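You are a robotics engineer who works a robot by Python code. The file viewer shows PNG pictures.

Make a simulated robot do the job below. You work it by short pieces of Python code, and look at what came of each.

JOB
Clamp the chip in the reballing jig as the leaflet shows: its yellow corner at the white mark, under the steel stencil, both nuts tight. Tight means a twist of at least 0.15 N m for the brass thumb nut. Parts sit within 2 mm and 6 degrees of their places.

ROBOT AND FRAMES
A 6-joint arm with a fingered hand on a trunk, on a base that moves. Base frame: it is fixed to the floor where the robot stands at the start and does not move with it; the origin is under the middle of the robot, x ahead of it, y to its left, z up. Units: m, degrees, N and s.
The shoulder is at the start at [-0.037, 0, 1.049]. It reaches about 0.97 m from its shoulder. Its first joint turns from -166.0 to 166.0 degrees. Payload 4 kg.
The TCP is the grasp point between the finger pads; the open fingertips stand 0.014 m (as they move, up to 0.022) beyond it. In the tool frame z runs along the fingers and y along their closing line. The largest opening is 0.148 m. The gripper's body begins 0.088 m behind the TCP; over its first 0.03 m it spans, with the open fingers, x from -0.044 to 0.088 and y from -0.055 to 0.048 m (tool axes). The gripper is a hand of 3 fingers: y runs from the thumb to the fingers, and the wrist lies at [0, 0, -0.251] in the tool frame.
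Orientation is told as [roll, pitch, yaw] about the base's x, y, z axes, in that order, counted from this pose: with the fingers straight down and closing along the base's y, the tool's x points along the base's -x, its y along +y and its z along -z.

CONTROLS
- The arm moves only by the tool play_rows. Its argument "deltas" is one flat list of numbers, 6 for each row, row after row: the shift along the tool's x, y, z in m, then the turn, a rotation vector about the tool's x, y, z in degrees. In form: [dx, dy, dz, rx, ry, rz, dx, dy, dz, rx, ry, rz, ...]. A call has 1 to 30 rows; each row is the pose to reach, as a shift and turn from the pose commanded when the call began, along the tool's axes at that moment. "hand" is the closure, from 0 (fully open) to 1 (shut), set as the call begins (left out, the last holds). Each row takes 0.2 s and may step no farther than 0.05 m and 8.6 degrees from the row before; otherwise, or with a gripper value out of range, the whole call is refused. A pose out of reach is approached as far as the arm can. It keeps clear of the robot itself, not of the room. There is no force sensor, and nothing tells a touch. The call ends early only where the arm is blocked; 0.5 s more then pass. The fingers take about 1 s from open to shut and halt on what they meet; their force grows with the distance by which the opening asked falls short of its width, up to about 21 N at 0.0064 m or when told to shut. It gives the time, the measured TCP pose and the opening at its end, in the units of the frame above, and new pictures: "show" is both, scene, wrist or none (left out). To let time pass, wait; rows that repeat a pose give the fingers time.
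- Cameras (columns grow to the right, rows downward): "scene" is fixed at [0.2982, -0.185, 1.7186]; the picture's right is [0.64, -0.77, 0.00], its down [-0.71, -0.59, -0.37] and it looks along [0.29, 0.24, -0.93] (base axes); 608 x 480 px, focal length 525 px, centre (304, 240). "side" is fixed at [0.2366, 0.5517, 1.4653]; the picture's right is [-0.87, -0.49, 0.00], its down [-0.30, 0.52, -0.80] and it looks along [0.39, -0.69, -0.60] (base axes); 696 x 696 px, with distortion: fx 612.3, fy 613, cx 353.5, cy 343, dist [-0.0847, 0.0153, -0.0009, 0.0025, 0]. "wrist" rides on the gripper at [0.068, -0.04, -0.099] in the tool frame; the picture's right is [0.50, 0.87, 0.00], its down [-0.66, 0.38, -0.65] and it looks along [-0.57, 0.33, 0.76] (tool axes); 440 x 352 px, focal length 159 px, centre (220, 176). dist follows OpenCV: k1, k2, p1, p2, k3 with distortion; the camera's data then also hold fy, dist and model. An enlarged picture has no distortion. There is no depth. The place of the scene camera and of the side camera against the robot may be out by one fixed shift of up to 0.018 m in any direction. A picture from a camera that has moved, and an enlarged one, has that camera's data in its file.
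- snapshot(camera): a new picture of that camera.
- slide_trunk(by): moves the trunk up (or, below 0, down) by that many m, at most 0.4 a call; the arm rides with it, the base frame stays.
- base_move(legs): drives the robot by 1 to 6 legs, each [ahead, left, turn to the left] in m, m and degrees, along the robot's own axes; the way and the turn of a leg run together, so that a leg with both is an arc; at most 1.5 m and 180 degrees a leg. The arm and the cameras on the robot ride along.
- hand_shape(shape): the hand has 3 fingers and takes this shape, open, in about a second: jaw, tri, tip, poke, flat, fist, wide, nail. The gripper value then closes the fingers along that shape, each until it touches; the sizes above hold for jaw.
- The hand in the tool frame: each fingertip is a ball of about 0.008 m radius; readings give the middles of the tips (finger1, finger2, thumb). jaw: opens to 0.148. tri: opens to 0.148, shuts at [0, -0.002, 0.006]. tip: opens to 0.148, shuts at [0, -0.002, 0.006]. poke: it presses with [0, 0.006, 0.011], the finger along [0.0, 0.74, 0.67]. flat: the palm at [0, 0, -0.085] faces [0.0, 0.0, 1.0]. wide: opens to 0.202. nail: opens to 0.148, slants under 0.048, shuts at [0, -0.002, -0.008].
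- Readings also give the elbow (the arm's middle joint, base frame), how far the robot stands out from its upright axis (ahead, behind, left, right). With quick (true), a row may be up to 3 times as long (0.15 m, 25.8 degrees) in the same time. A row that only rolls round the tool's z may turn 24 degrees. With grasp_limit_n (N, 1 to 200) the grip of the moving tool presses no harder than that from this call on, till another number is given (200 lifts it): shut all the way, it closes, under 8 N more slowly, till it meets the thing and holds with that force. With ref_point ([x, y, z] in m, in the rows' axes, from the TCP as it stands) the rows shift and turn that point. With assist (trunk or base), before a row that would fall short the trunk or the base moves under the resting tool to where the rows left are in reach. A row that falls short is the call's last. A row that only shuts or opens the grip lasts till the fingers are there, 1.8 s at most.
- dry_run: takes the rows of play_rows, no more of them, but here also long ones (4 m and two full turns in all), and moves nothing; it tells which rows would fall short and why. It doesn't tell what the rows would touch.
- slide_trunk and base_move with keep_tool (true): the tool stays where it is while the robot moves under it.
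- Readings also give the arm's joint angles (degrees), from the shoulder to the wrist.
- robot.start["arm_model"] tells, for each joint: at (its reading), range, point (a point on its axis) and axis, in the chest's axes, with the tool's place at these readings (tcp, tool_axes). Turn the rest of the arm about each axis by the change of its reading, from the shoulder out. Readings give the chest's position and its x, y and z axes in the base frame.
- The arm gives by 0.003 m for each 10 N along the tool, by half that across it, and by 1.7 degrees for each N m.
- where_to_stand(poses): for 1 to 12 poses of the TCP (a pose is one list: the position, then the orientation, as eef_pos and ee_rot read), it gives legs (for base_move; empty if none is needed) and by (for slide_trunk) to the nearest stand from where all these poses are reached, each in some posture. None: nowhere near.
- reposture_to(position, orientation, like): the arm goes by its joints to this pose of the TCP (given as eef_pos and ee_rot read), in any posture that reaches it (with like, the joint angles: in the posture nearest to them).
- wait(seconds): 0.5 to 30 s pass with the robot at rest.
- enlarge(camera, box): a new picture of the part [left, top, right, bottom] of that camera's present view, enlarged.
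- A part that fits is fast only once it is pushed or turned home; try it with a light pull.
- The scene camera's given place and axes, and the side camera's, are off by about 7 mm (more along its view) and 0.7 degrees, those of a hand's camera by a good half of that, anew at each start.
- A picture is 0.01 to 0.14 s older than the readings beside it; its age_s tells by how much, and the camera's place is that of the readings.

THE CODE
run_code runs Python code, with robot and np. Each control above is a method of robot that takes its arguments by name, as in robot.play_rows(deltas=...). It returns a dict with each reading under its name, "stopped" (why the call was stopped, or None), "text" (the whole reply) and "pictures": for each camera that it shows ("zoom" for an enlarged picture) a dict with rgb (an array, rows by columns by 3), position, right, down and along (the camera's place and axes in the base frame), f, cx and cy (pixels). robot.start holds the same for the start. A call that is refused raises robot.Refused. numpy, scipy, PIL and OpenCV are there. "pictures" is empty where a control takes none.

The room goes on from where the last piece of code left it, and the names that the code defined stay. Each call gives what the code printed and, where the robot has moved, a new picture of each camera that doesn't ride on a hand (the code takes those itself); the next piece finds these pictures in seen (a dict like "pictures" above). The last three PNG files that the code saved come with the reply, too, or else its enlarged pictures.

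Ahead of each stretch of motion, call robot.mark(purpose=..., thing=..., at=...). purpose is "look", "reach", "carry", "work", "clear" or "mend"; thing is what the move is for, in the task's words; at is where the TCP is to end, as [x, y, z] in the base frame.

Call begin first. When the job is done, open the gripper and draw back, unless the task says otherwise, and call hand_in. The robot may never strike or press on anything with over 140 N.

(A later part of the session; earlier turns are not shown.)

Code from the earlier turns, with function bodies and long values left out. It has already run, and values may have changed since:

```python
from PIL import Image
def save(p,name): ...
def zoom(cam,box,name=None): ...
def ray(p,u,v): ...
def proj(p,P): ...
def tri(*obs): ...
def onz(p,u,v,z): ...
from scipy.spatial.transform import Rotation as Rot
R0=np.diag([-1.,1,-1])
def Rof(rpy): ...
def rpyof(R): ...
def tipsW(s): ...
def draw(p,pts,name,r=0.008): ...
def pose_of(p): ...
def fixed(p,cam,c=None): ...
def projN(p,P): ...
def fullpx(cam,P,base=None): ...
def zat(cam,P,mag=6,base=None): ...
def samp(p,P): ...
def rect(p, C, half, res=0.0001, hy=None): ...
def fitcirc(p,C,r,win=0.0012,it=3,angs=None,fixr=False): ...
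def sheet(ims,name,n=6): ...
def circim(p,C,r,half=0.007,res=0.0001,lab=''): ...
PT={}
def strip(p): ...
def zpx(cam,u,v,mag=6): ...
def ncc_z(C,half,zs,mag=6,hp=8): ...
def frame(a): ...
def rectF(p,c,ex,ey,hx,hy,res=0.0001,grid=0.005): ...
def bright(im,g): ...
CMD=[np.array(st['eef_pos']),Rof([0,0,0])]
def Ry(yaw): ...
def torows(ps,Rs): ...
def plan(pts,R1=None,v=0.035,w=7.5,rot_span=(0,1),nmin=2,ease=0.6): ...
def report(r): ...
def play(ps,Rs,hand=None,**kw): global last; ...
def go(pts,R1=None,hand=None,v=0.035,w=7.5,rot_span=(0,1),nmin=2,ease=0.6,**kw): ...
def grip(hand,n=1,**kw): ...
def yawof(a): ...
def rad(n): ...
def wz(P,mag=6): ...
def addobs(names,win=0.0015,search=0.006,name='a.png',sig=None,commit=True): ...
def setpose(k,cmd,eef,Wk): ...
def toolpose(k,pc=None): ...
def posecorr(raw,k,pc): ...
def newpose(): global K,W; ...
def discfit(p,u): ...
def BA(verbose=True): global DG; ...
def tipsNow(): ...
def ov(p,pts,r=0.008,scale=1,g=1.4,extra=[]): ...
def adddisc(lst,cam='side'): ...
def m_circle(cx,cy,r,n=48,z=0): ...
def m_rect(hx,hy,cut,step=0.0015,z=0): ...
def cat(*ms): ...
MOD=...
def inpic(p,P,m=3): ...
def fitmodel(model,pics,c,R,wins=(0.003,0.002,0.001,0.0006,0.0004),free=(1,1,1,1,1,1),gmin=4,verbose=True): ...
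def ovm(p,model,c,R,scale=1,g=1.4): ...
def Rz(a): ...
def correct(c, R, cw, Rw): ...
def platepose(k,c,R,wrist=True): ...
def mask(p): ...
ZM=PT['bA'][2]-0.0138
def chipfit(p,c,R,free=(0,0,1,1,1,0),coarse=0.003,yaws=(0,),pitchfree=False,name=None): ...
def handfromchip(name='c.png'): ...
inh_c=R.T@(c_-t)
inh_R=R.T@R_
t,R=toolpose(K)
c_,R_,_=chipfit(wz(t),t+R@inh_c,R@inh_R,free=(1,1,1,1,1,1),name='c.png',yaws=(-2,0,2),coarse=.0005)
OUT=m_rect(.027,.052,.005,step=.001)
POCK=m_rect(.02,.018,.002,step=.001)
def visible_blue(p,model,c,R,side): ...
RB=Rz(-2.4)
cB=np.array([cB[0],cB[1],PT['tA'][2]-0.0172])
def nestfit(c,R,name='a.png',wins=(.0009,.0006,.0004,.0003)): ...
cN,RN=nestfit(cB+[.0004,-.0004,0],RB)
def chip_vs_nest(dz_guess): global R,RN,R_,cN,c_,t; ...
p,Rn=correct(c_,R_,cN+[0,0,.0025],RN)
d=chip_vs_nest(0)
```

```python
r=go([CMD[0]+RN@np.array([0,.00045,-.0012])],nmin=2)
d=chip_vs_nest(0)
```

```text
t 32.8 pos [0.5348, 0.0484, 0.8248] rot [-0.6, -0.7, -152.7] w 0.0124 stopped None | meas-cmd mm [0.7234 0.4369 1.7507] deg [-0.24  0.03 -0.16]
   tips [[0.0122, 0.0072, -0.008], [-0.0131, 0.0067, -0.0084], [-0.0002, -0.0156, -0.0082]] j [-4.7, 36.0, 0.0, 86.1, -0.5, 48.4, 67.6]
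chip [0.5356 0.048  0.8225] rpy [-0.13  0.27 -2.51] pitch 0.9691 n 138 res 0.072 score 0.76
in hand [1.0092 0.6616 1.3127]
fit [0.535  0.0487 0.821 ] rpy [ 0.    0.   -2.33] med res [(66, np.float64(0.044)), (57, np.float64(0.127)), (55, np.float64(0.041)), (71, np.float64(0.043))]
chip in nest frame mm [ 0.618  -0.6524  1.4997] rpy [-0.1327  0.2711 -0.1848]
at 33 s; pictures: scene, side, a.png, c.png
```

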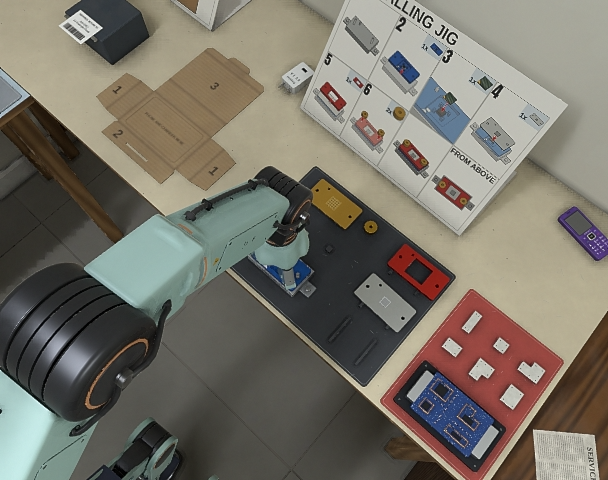

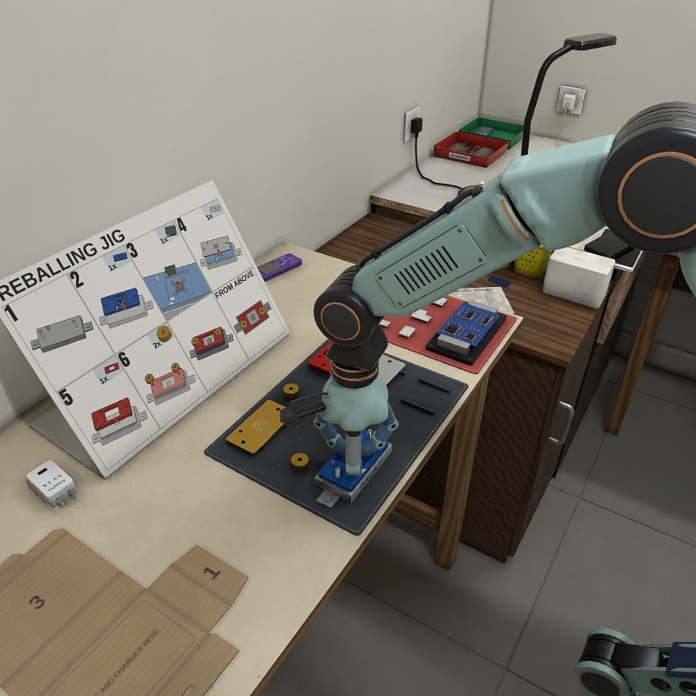

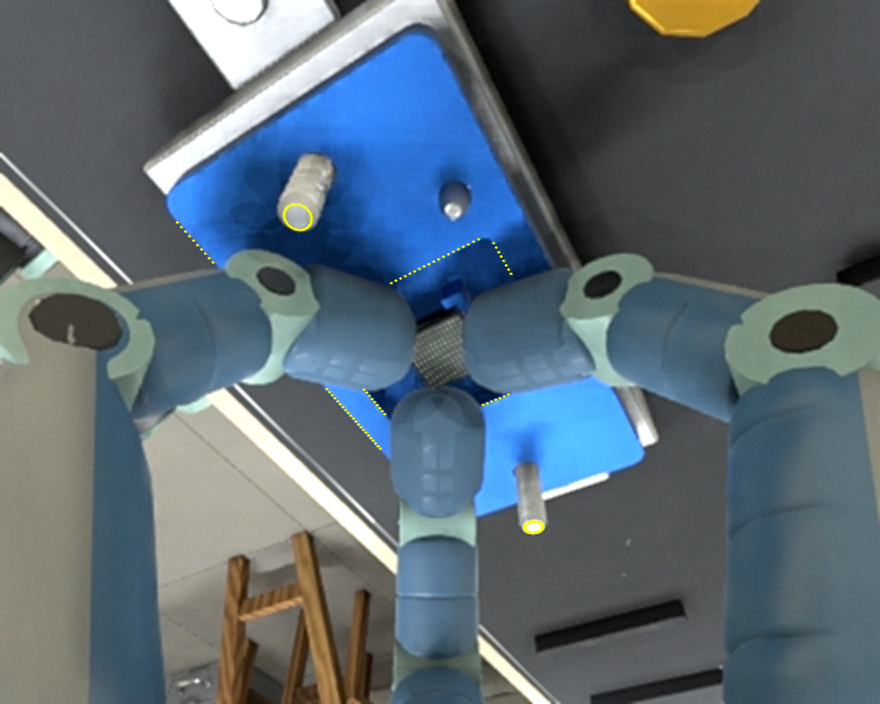

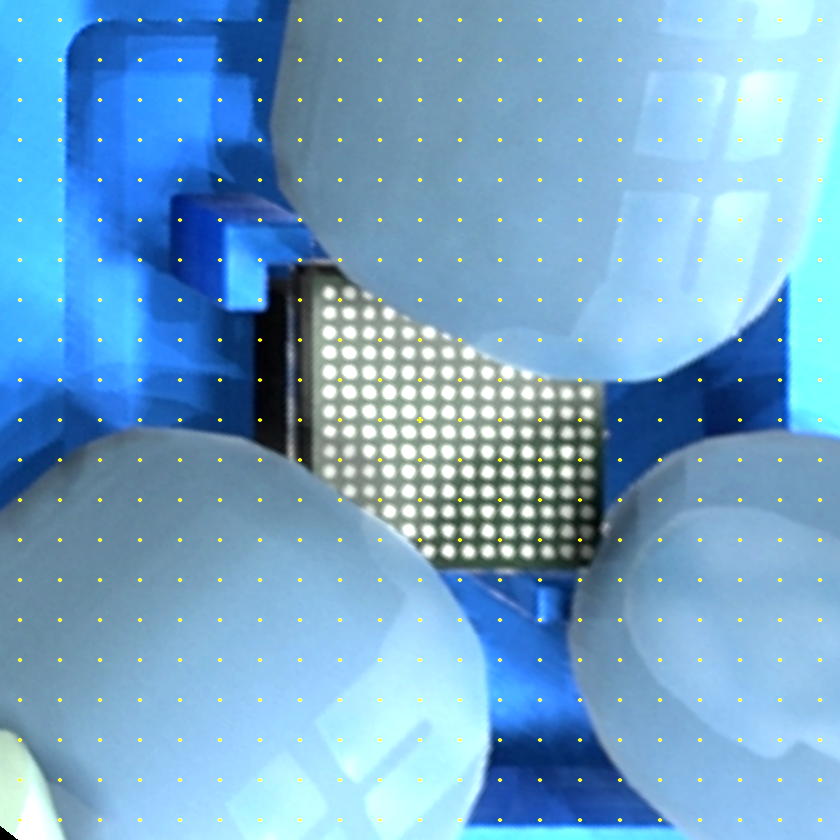

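```python
r=go([CMD[0]+RN@np.array([-.00055,.00065,.0009])],nmin=2)
d=chip_vs_nest(0)
```

```text
t 33.2 pos [0.5344, 0.0488, 0.8241] rot [-0.6, -0.7, -152.7] w 0.0124 stopped None | meas-cmd mm [0.8466 0.1651 0.1507] deg [-0.24  0.03 -0.16]
   tips [[0.0122, 0.0072, -0.008], [-0.0131, 0.0067, -0.0084], [-0.0002, -0.0156, -0.0082]] j [-4.8, 35.9, 0.0, 86.3, -0.6, 48.4, 67.7]
chip [0.5355 0.0487 0.8226] rpy [ 0.04  0.58 -2.43] pitch 0.9691 n 136 res 0.071 score 0.76
in hand [1.0493 0.6935 1.3525]
fit [0.5353 0.0486 0.8211] rpy [ 0.    0.   -2.35] med res [(66, np.float64(0.049)), (57, np.float64(0.123)), (64, np.float64(0.041)), (70, np.float64(0.042))]
chip in nest frame mm [0.1289 0.1089 1.576 ] rpy [ 0.0418  0.578  -0.0846]
at 33 s; pictures: scene, side, a.png, c.png
```

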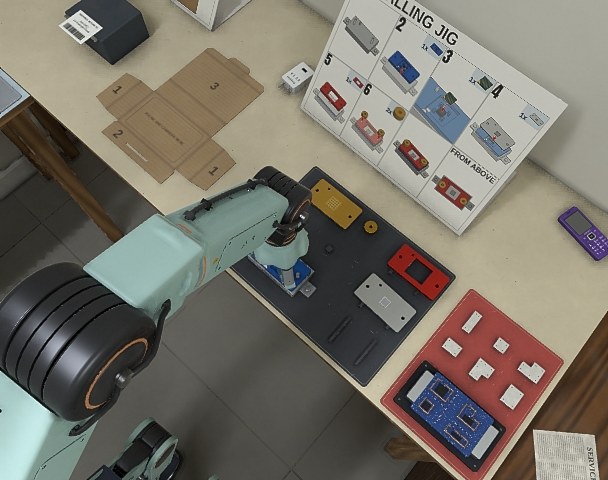

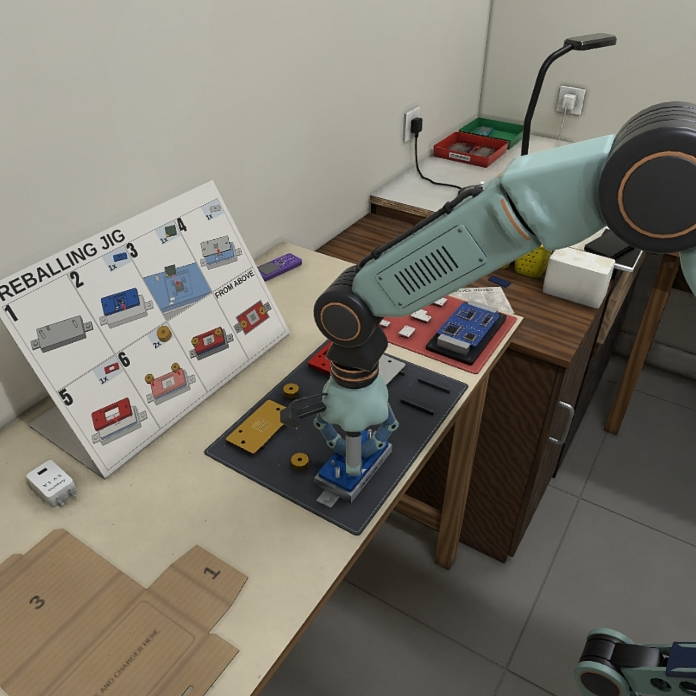

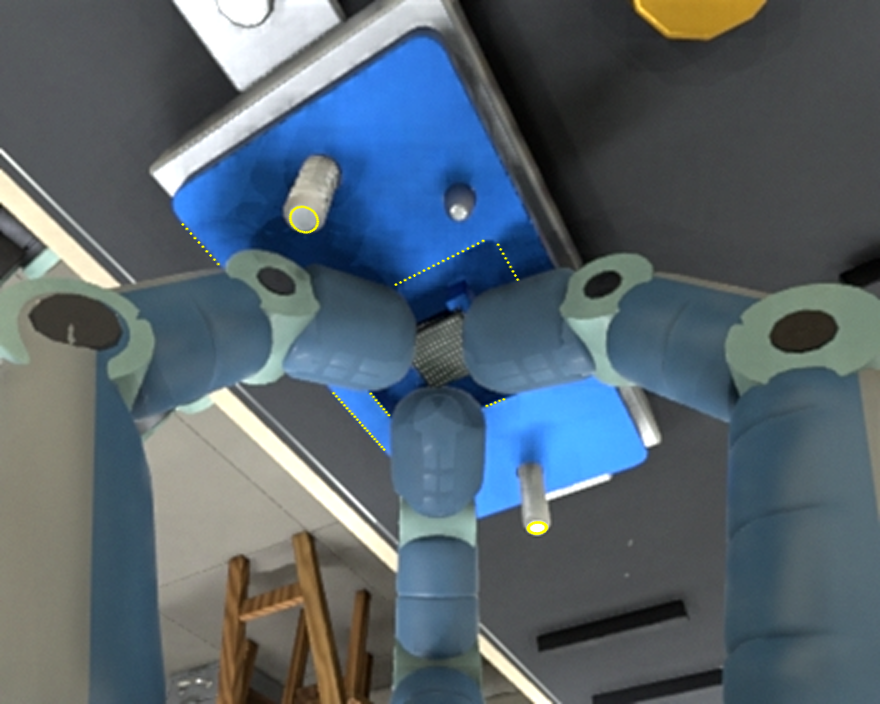

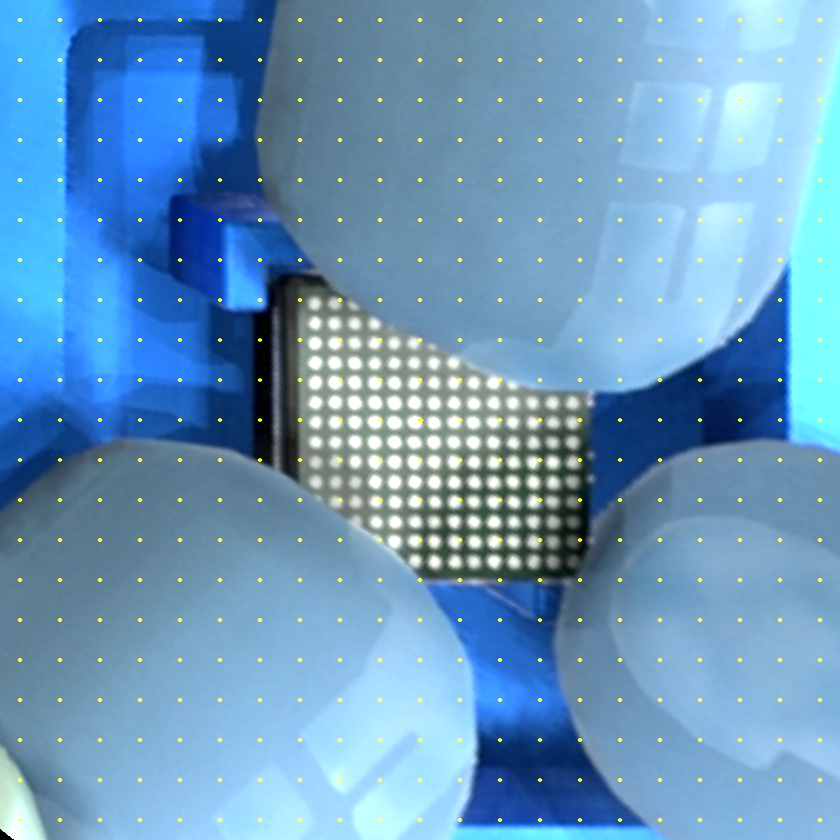

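```python
p=wz(cN+RN@np.array([.0075,.0075,0])); print(RN.T@(p['position']-cN))
a=bright(rectF(p,cN+RN@np.array([.0075,.0075,-.0002]),RN[:,0],RN[:,1],.005,.005,0.0000125,grid=.001),3.0)
p2=wz(cN+RN@np.array([-.0075,-.0065,0]))
b=bright(rectF(p2,cN+RN@np.array([-.0075,-.0075,-.0002]),RN[:,0],RN[:,1],.005,.005,0.0000125,grid=.001),3.0)
sheet([a,b],'a.png',2)
```

```text
[0.0395 0.0684 0.104 ]
at 33 s; pictures: a.png
```

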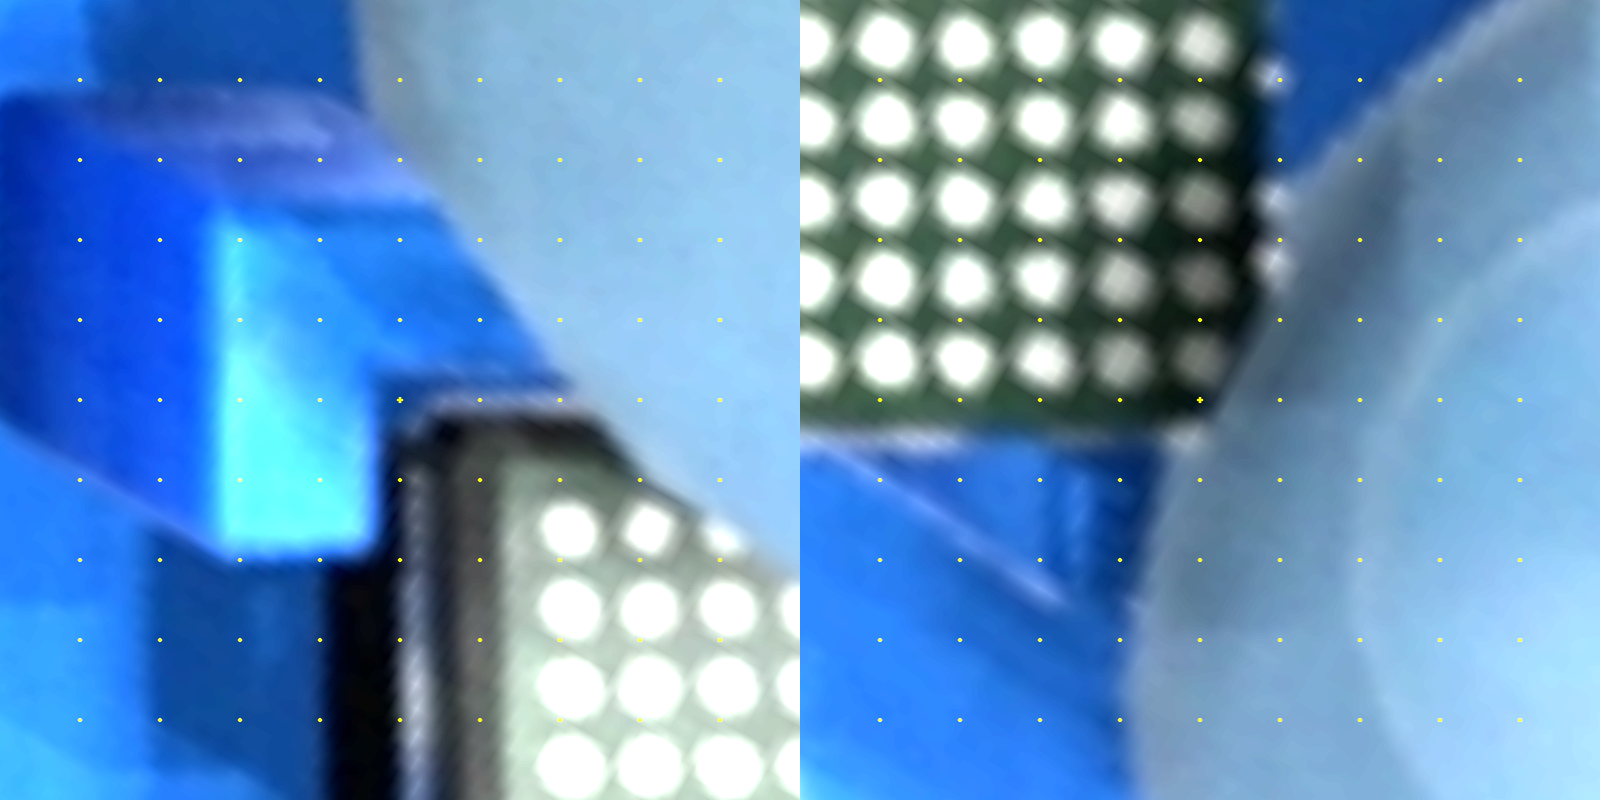

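```python
r=go([CMD[0]+RN@np.array([-.00028,-.0003,0])],nmin=1)
d=chip_vs_nest(0)
p=wz(cN+RN@np.array([.0075,.0075,0]))
sheet([bright(rectF(p,cN+RN@np.array([.0075,.0075,-.0002]),RN[:,0],RN[:,1],.005,.005,0.0000125,grid=.001),3.0)],'b.png',1)
```

```text
t 33.5 pos [0.5343, 0.0488, 0.8241] rot [-0.6, -0.7, -152.7] w 0.0124 stopped None | meas-cmd mm [1.0386 0.4534 0.1507] deg [-0.24  0.03 -0.16]
   tips [[0.0122, 0.0072, -0.008], [-0.0131, 0.0067, -0.0084], [-0.0002, -0.0156, -0.0082]] j [-4.8, 35.9, 0.0, 86.3, -0.5, 48.4, 67.7]
chip [0.5353 0.0486 0.8226] rpy [ 0.02  0.58 -2.44] pitch 0.9691 n 138 res 0.07 score 0.76
in hand [1.0402 0.6976 1.3691]
fit [0.5354 0.0487 0.8213] rpy [ 0.    0.   -2.39] med res [(66, np.float64(0.074)), (58, np.float64(0.086)), (51, np.float64(0.085)), (54, np.float64(0.041))]
chip in nest frame mm [-0.0594 -0.0974  1.3368] rpy [ 0.022   0.5841 -0.0518]
at 34 s; pictures: scene, side, a.png, c.png, b.png
```

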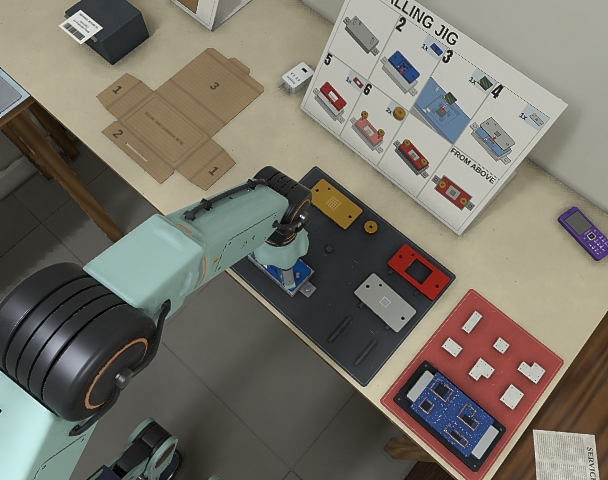

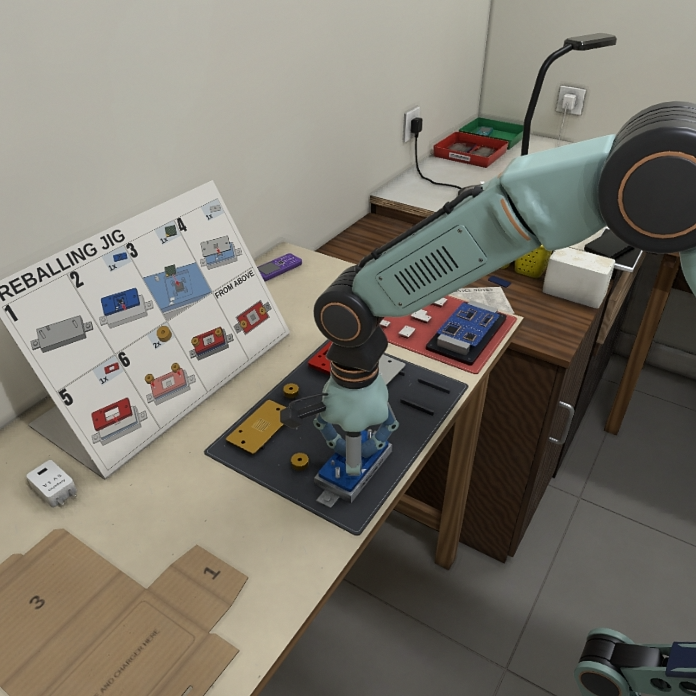

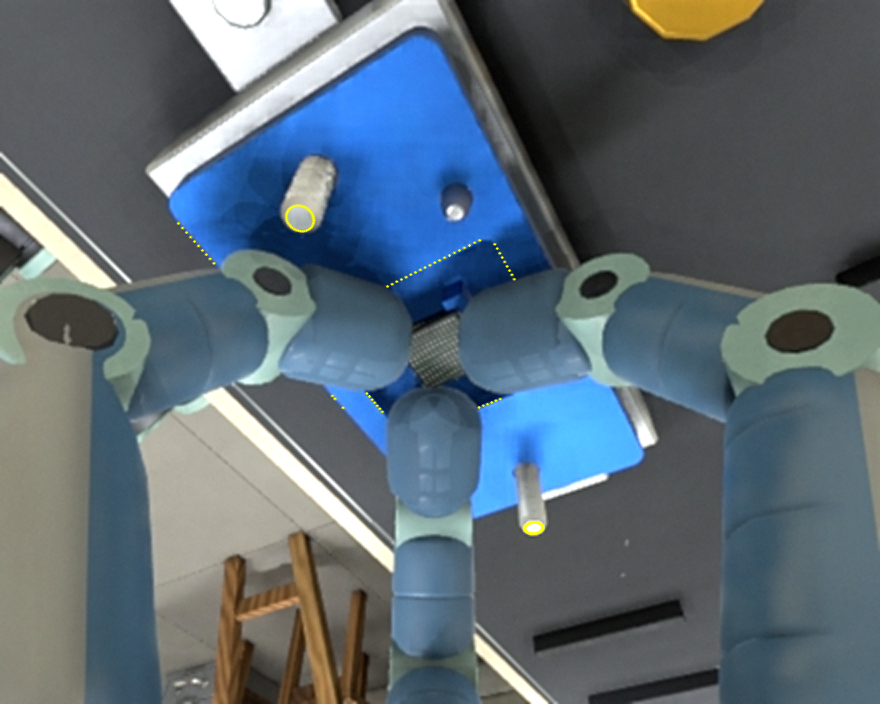

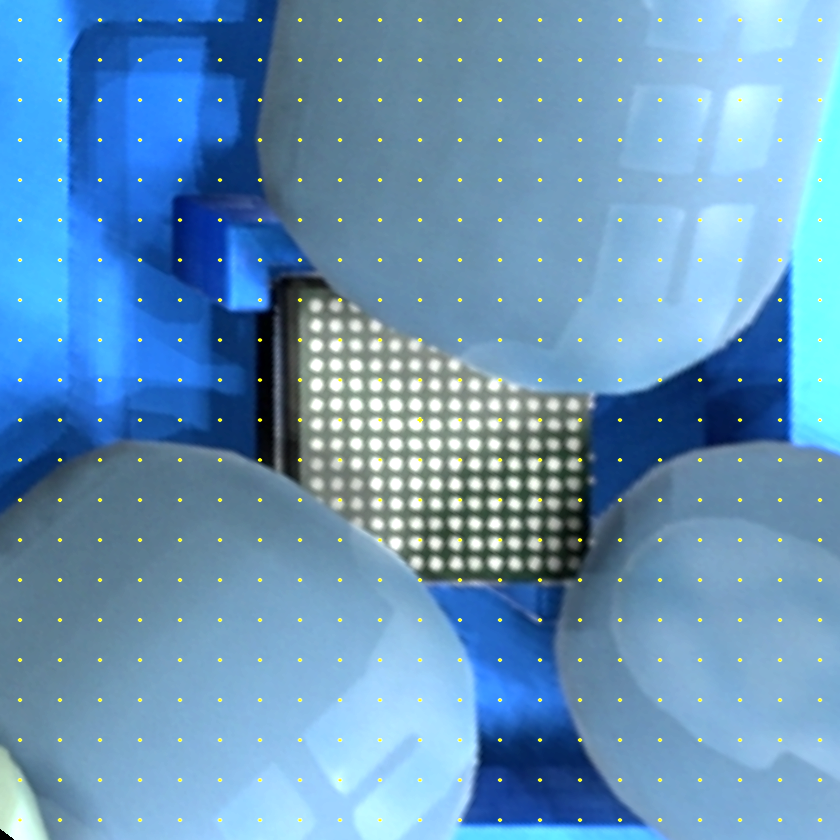

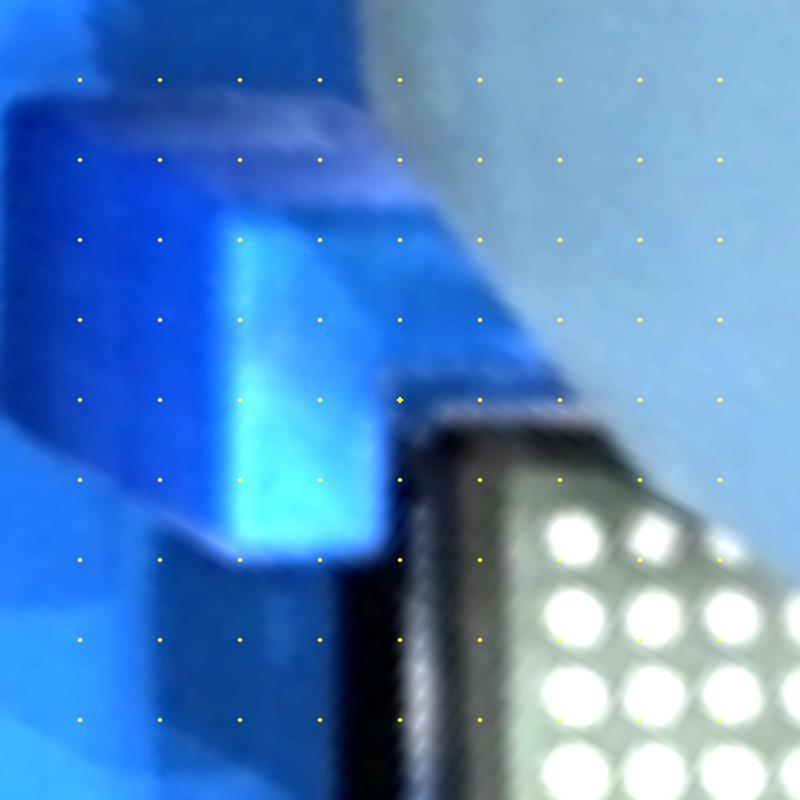

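```python
robot.mark(purpose='clear',thing='chip',at=[float(x) for x in CMD[0]])
r=grip(1-0.026/0.148)
newpose(); t,R=toolpose(K)
cN,RN=nestfit(cN,RN,wins=(.001,.0006,.0004,.0003))
c_,R_,_=chipfit(wz(cN),cN+[0,0,-.0002],RN,free=(1,1,1,1,1,1),coarse=.0015,yaws=(-3,0,3),name='b.png')
print('chip in nest frame mm',RN.T@(c_-cN)*1e3,'rpy',Rot.from_matrix(RN.T@R_).as_euler('xyz',degrees=True))
Image.fromarray(bright(rectF(wz(cN),cN+[0,0,-.0002],RN[:,0],RN[:,1],.021,.021,0.00005,grid=0),2.0)).save('c.png')
```

```text
t 34.6 pos [0.5342, 0.0488, 0.8243] rot [-0.6, -0.7, -152.7] w 0.0255 stopped None | meas-cmd mm [0.9386 0.4534 0.3507] deg [-0.24  0.03 -0.16]
   tips [[0.0184, 0.01, -0.0085], [-0.0182, 0.0094, -0.0079], [0.0, -0.0208, -0.0075]] j [-4.8, 35.8, 0.0, 86.3, -0.5, 48.4, 67.7]
fit [0.5353 0.0485 0.8212] rpy [ 0.    0.   -2.39] med res [(65, np.float64(0.077)), (54, np.float64(0.082)), (86, np.float64(0.048)), (100, np.float64(0.044))]
chip [0.5354 0.0488 0.8213] rpy [-0.11 -0.01 -2.3 ] pitch 0.9691 n 186 res 0.055 score 0.86
chip in nest frame mm [0.0488 0.2871 0.1527] rpy [-0.1091 -0.0098  0.0945]
at 35 s; pictures: scene, side, a.png, b.png, c.png
```

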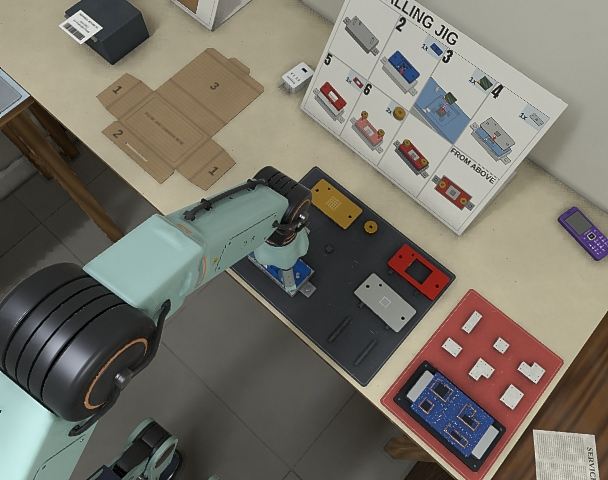

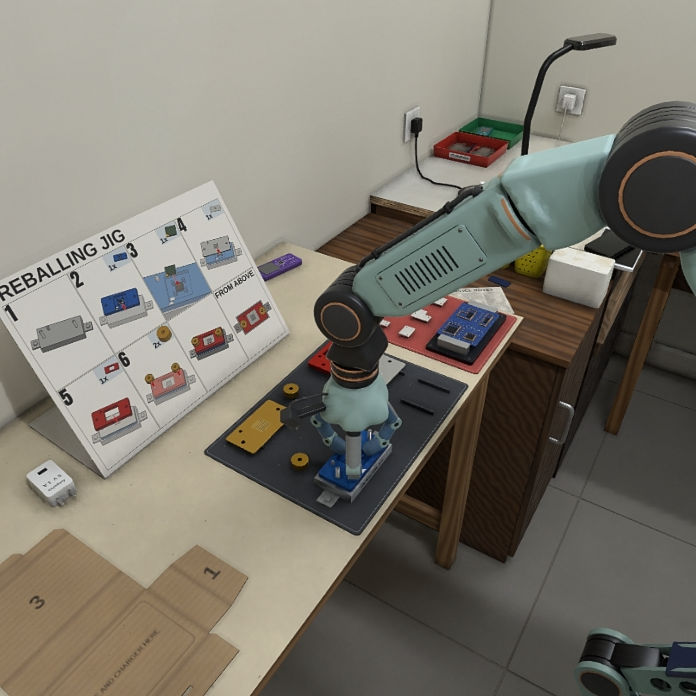

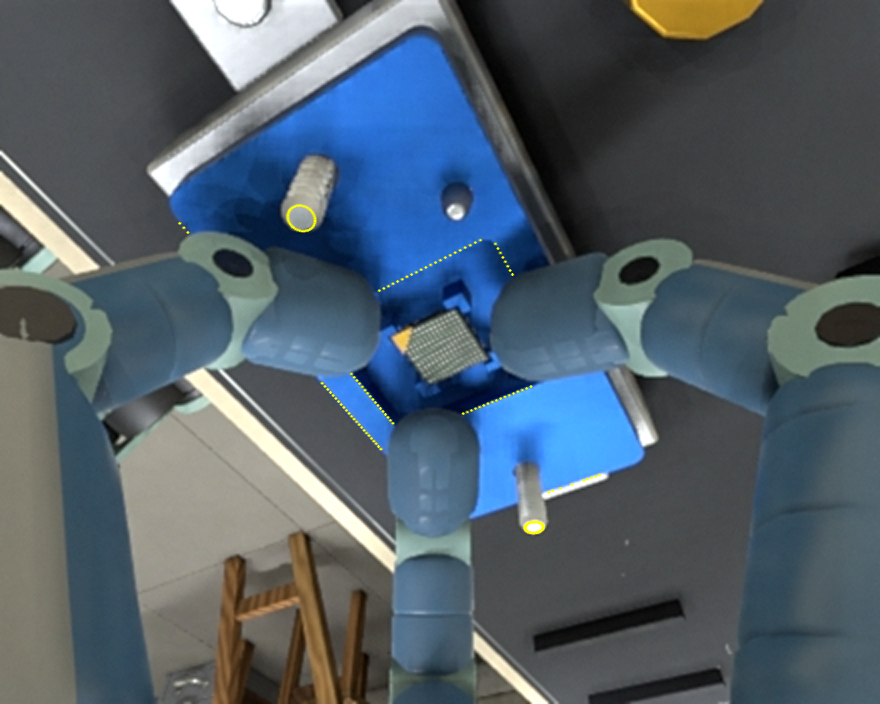

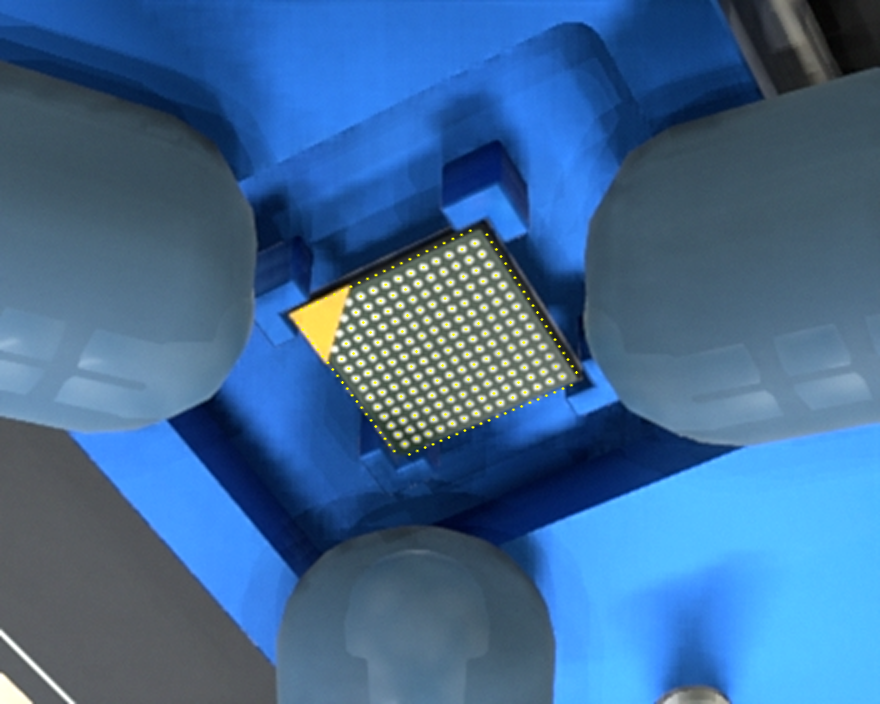

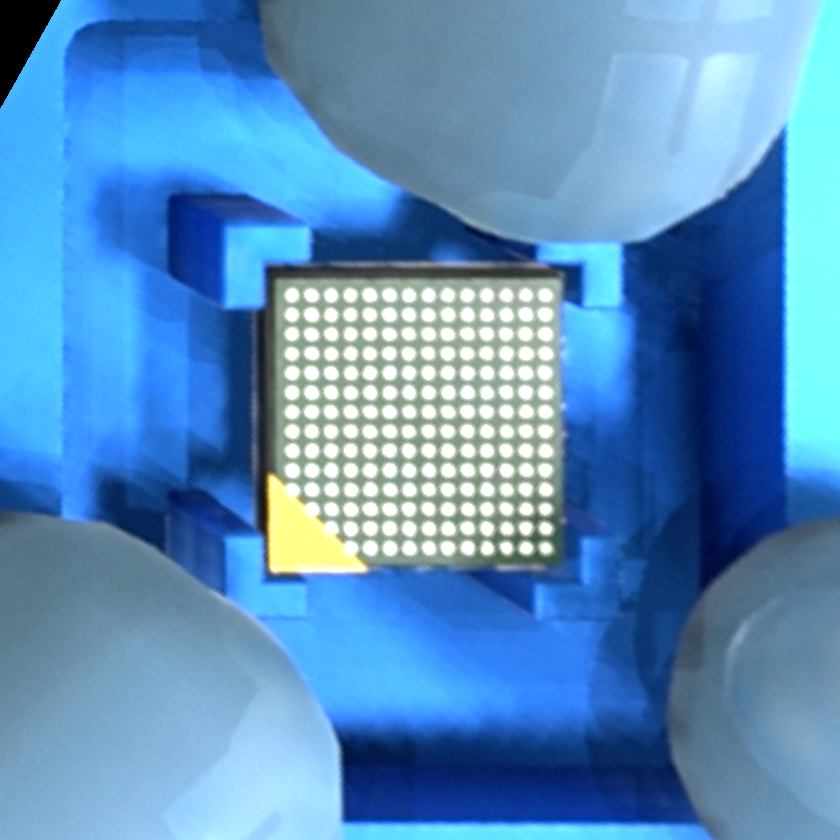

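```python
cS,exS,eyS=frame('s')
cS,RS=fitmodel(MOD['s'],[zat('side',cS),zat('scene',cS)],cS,Rz(yawof('s')),wins=(.002,.001,.0006,.0004))
print(frame('s')[0],yawof('s'))
yS=Rot.from_matrix(RS).as_euler('xyz',degrees=True)[2]
gS=cS+Rz(yS)@np.array([0,0.0195,0]); hov=np.array([gS[0],gS[1],0.858])
robot.mark(purpose='reach',thing='steel stencil',at=[float(gS[0]),float(gS[1]),float(ZM+.018)])
p0=CMD[0].copy()
r=go([p0+[0,0,0.02],p0+[0.005,-0.015,0.04],[0.575,-0.06,0.867],hov],Ry(-180+yS),v=0.03,rot_span=(0.25,1))
r=robot.hand_shape(shape='tri'); last=r; print(r['grip_width'],r['fingertips'])
r=go([[gS[0],gS[1],ZM+0.036]],hand=1-0.077/0.148,v=0.007,grasp_limit_n=200)
newpose(); T=tipsNow()
Image.fromarray(ov(zat('side',gS+[0,0,.02],5),T)).save('a.png')
Image.fromarray(ov(wz(gS,1.8),T,scale=2)).save('b.png')
Image.fromarray(ov(zat('side',cB,6),[])).save('c.png')
```

```text
fit [ 0.6015 -0.1402  0.8073] rpy [ 0.07 -0.27 -4.78] med res [(176, np.float64(0.075)), (326, np.float64(0.042))]
[ 0.6015 -0.1402  0.8076] -4.762351682167771
t 37.1 pos [0.6028, -0.1193, 0.8605] rot [-0.2, -0.2, 175.3] w 0.0255 stopped None | meas-cmd mm [-0.301   1.4719  2.5   ] deg [0.22 0.18 0.08]
   tips [[0.0181, 0.0114, -0.0078], [-0.0182, 0.0094, -0.0079], [0.0, -0.0208, -0.0075]] j [11.0, 44.4, 0.0, 62.6, 2.4, 63.0, 82.9]
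0.142 [[0.0691, 0.0396, 0.0074], [-0.07, 0.0404, 0.0067], [-0.0001, -0.0814, 0.0059]]
t 39.5 pos [0.6029, -0.1192, 0.8361] rot [-0.2, -0.2, 175.4] w 0.0816 stopped None | meas-cmd mm [-0.201   1.5719  1.0731] deg [0.22 0.18 0.18]
   tips [[0.0399, 0.0227, 0.0058], [-0.0395, 0.0209, 0.006], [0.0004, -0.0526, 0.0059]] j [11.0, 46.2, 0.0, 63.2, 2.4, 60.6, 82.6]
at 39 s; pictures: scene, side, a.png, b.png, c.png
```

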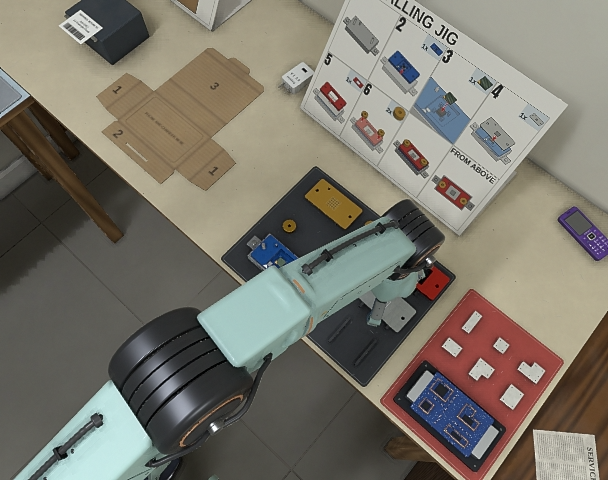

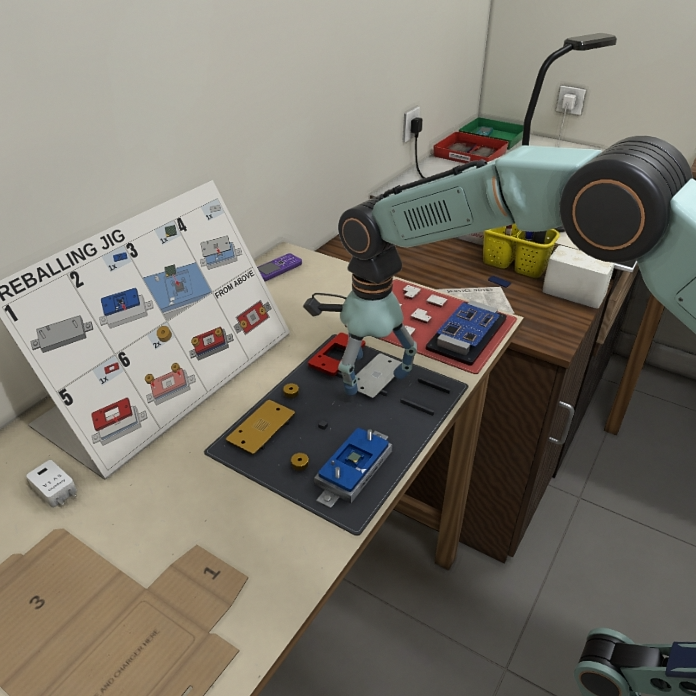

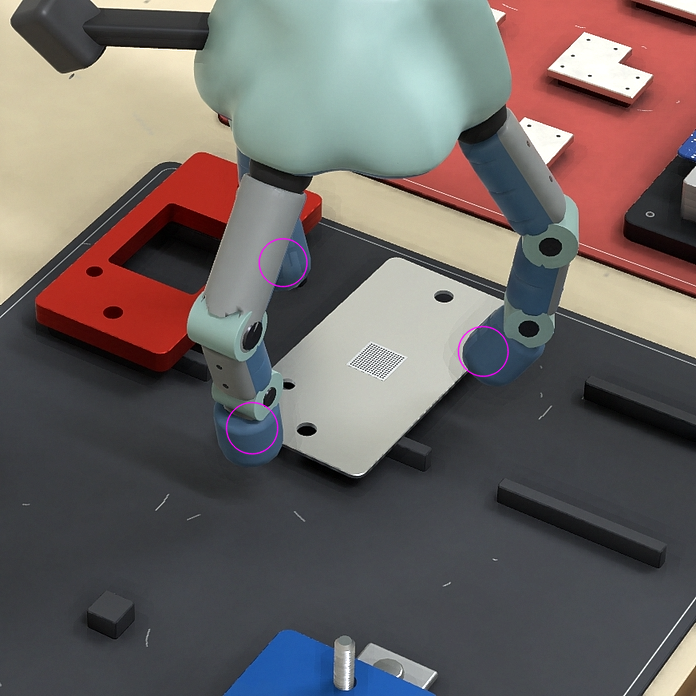

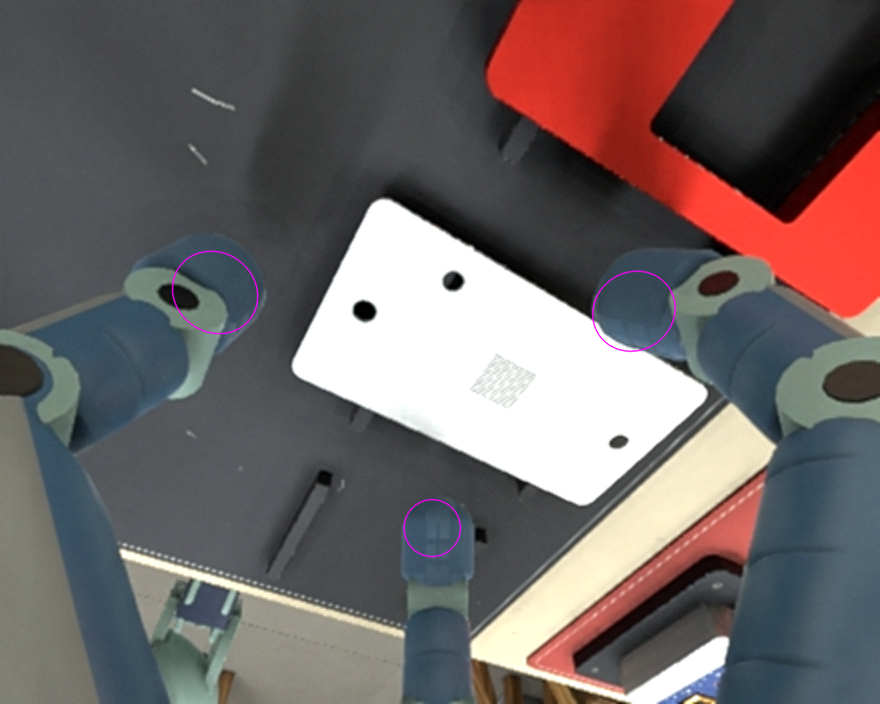

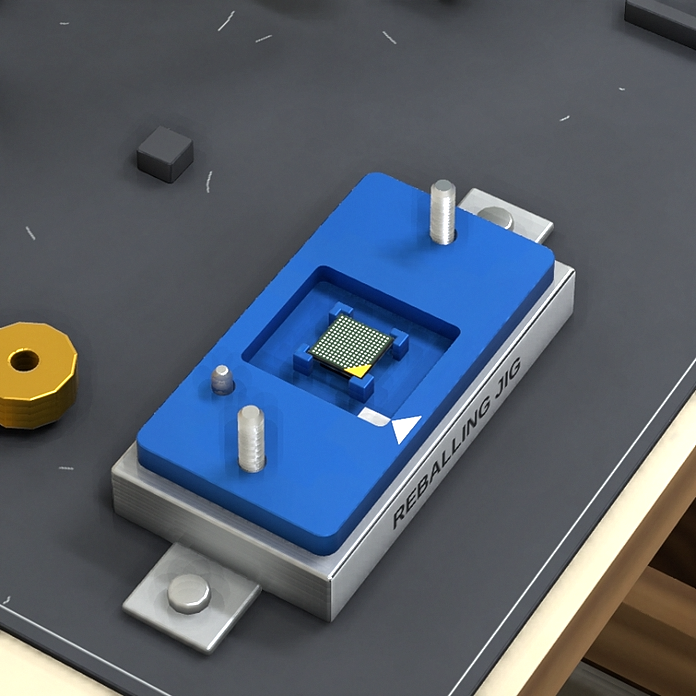

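```python
def wristplate(k,c,R,wins=(.003,.0015,.0008,.0005),free=(1,1,1,1,1,1)):
    wp=[wz(c+R@np.array([0,y,0]),4) for y in(.04,0,-.04)]
    c,R=fitmodel(MOD[k],wp,c,R,wins=wins,free=free); t,Rt=toolpose(K)
    print('   plate in tool mm',Rt.T@(c-t)*1e3,'rel rpy',Rot.from_matrix(R.T@Rt@R0.T).as_euler('xyz',degrees=True).round(2)); return c,R
print(robot.dry_run(deltas=[0]*6)['text'])
newpose(); cw_,Rw_=wristplate('s',cS,Rz(yS)); t,R=toolpose(K)
want=cw_+Rz(yS)@np.array([0,0.0195,0]); want[2]=cw_[2]-0.0085+0.0160
print('move',(want-t)*1e3)
r=go([CMD[0]+want-t],v=0.007,ease=0.9)
newpose(); cw_,Rw_=wristplate('s',cS,Rz(yS)); T=tipsNow()
Image.fromarray(ov(zat('side',gS+[0,0,.01],6),T)).save('a.png')
Image.fromarray(ov(wz(gS,2),T,scale=2,g=1.1)).save('b.png')
```

```text
every row is in reach
fingertips at the last pose, as now bent (base frame): [[0.64, -0.147, 0.83], [0.563, -0.139, 0.83], [0.608, -0.069, 0.83]]
fit [ 0.601  -0.1404  0.8066] rpy [-0.35 -0.14 -4.68] med res [(198, np.float64(0.021)), (302, np.float64(0.023)), (172, np.float64(0.023))]
   plate in tool mm [-0.3262 20.4009 29.0118] rel rpy [  -0.51   -0.25 -179.98]
move [ -0.411   -0.7878 -21.5689]
t 40.8 pos [0.6028, -0.1231, 0.8173] rot [-0.1, -0.2, 175.3] w 0.077 stopped None | meas-cmd mm [ 0.11   -1.5404  3.842 ] deg [0.12 0.19 0.08]
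   tips [[0.0388, 0.023, 0.0059], [-0.0407, 0.0231, 0.0058], [-0.0002, -0.0466, 0.0053]] j [11.0, 48.0, 0.0, 63.0, 2.4, 59.0, 82.6]
fit [ 0.6006 -0.1416  0.8057] rpy [-0.32 -0.09 -4.68] med res [(191, np.float64(0.03)), (281, np.float64(0.05)), (153, np.float64(0.023))]
   plate in tool mm [-1.0956 18.86    9.7609] rel rpy [ -0.37  -0.22 179.99]
at 41 s; pictures: scene, side, a.png, b.png
```

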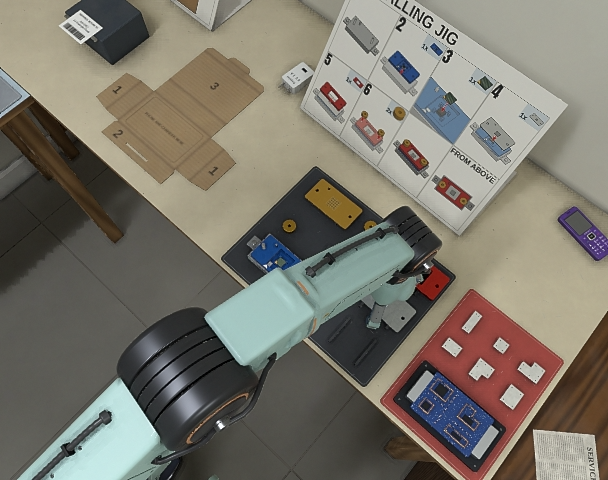

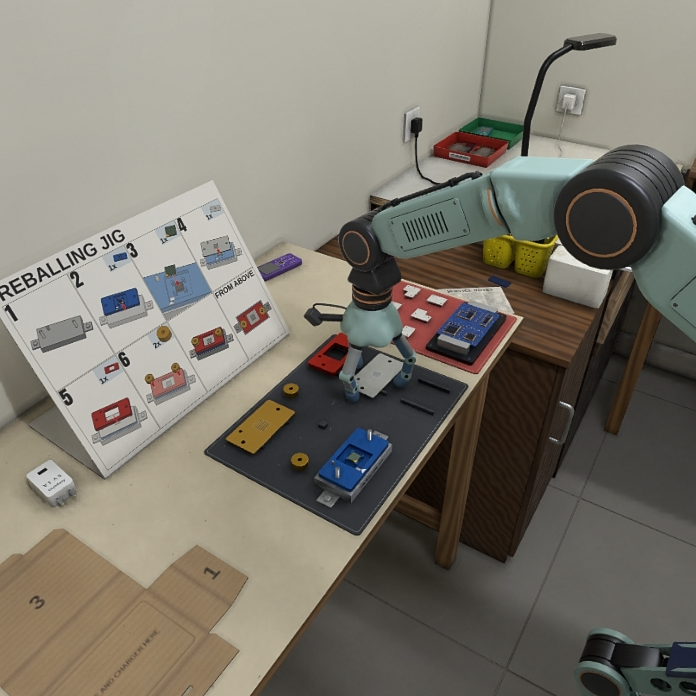

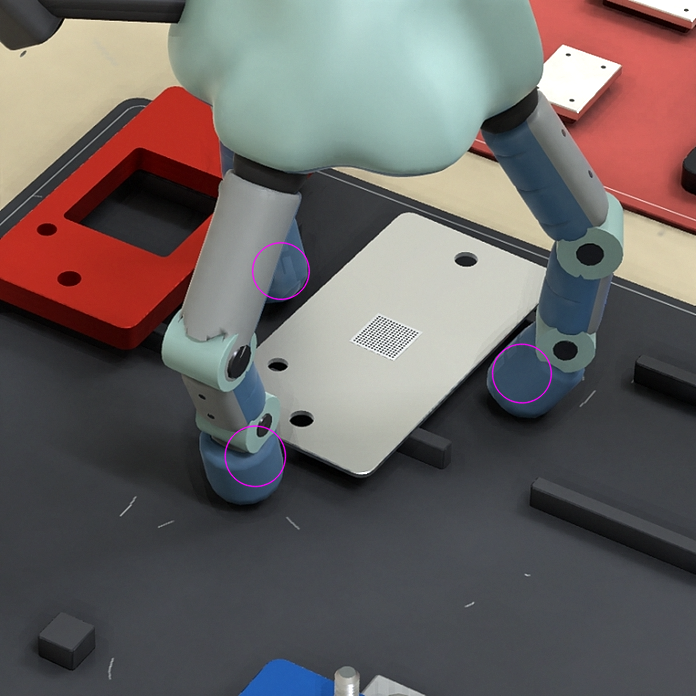

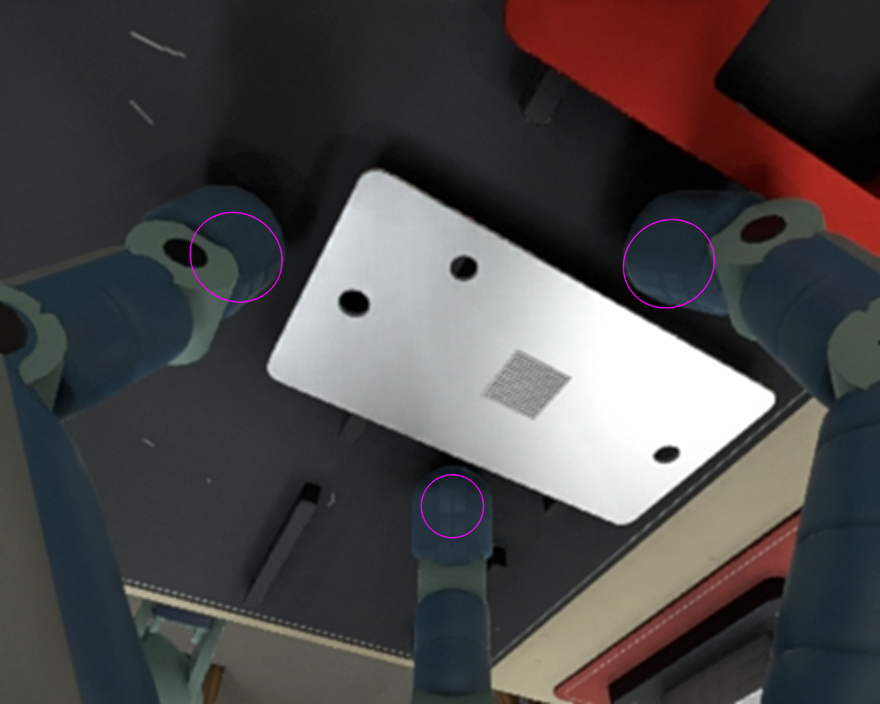

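```python
r=play([CMD[0]+[-0.0005,0,0.0012]]*3,[CMD[1]]*3,hand=1-0.054/0.148,grasp_limit_n=10)
print(robot.dry_run(deltas=[0]*6)['text'])
newpose(); cw_,Rw_=wristplate('s',cw_,Rw_); T=tipsNow()
Image.fromarray(ov(zat('side',gS+[0,0,.01],6),T)).save('a.png')
Image.fromarray(ov(wz(gS,2),T,scale=2,g=1.1)).save('b.png')
```

```text
t 41.8 pos [0.6037, -0.1205, 0.8207] rot [-0.1, 0.1, 175.3] w 0.0571 stopped None | meas-cmd mm [1.51   1.0596 6.042 ] deg [ 0.09 -0.11  0.08]
   tips [[0.0288, 0.0144, 0.0042], [-0.0309, 0.0147, 0.0039], [0.0004, -0.0341, 0.0043]] j [10.9, 47.6, 0.0, 63.4, 2.5, 58.9, 82.6]
every row is in reach
fingertips at the last pose, as now bent (base frame): [[0.63, -0.138, 0.812], [0.571, -0.134, 0.812], [0.605, -0.088, 0.811]]
fit [ 0.6007 -0.1423  0.8064] rpy [-0.34 -0.16 -4.43] med res [(174, np.float64(0.055)), (254, np.float64(0.032)), (139, np.float64(0.032))]
   plate in tool mm [-0.7776 21.9188 11.7274] rel rpy [ -0.42  -0.1  179.74]
at 42 s; pictures: scene, side, a.png, b.png
```

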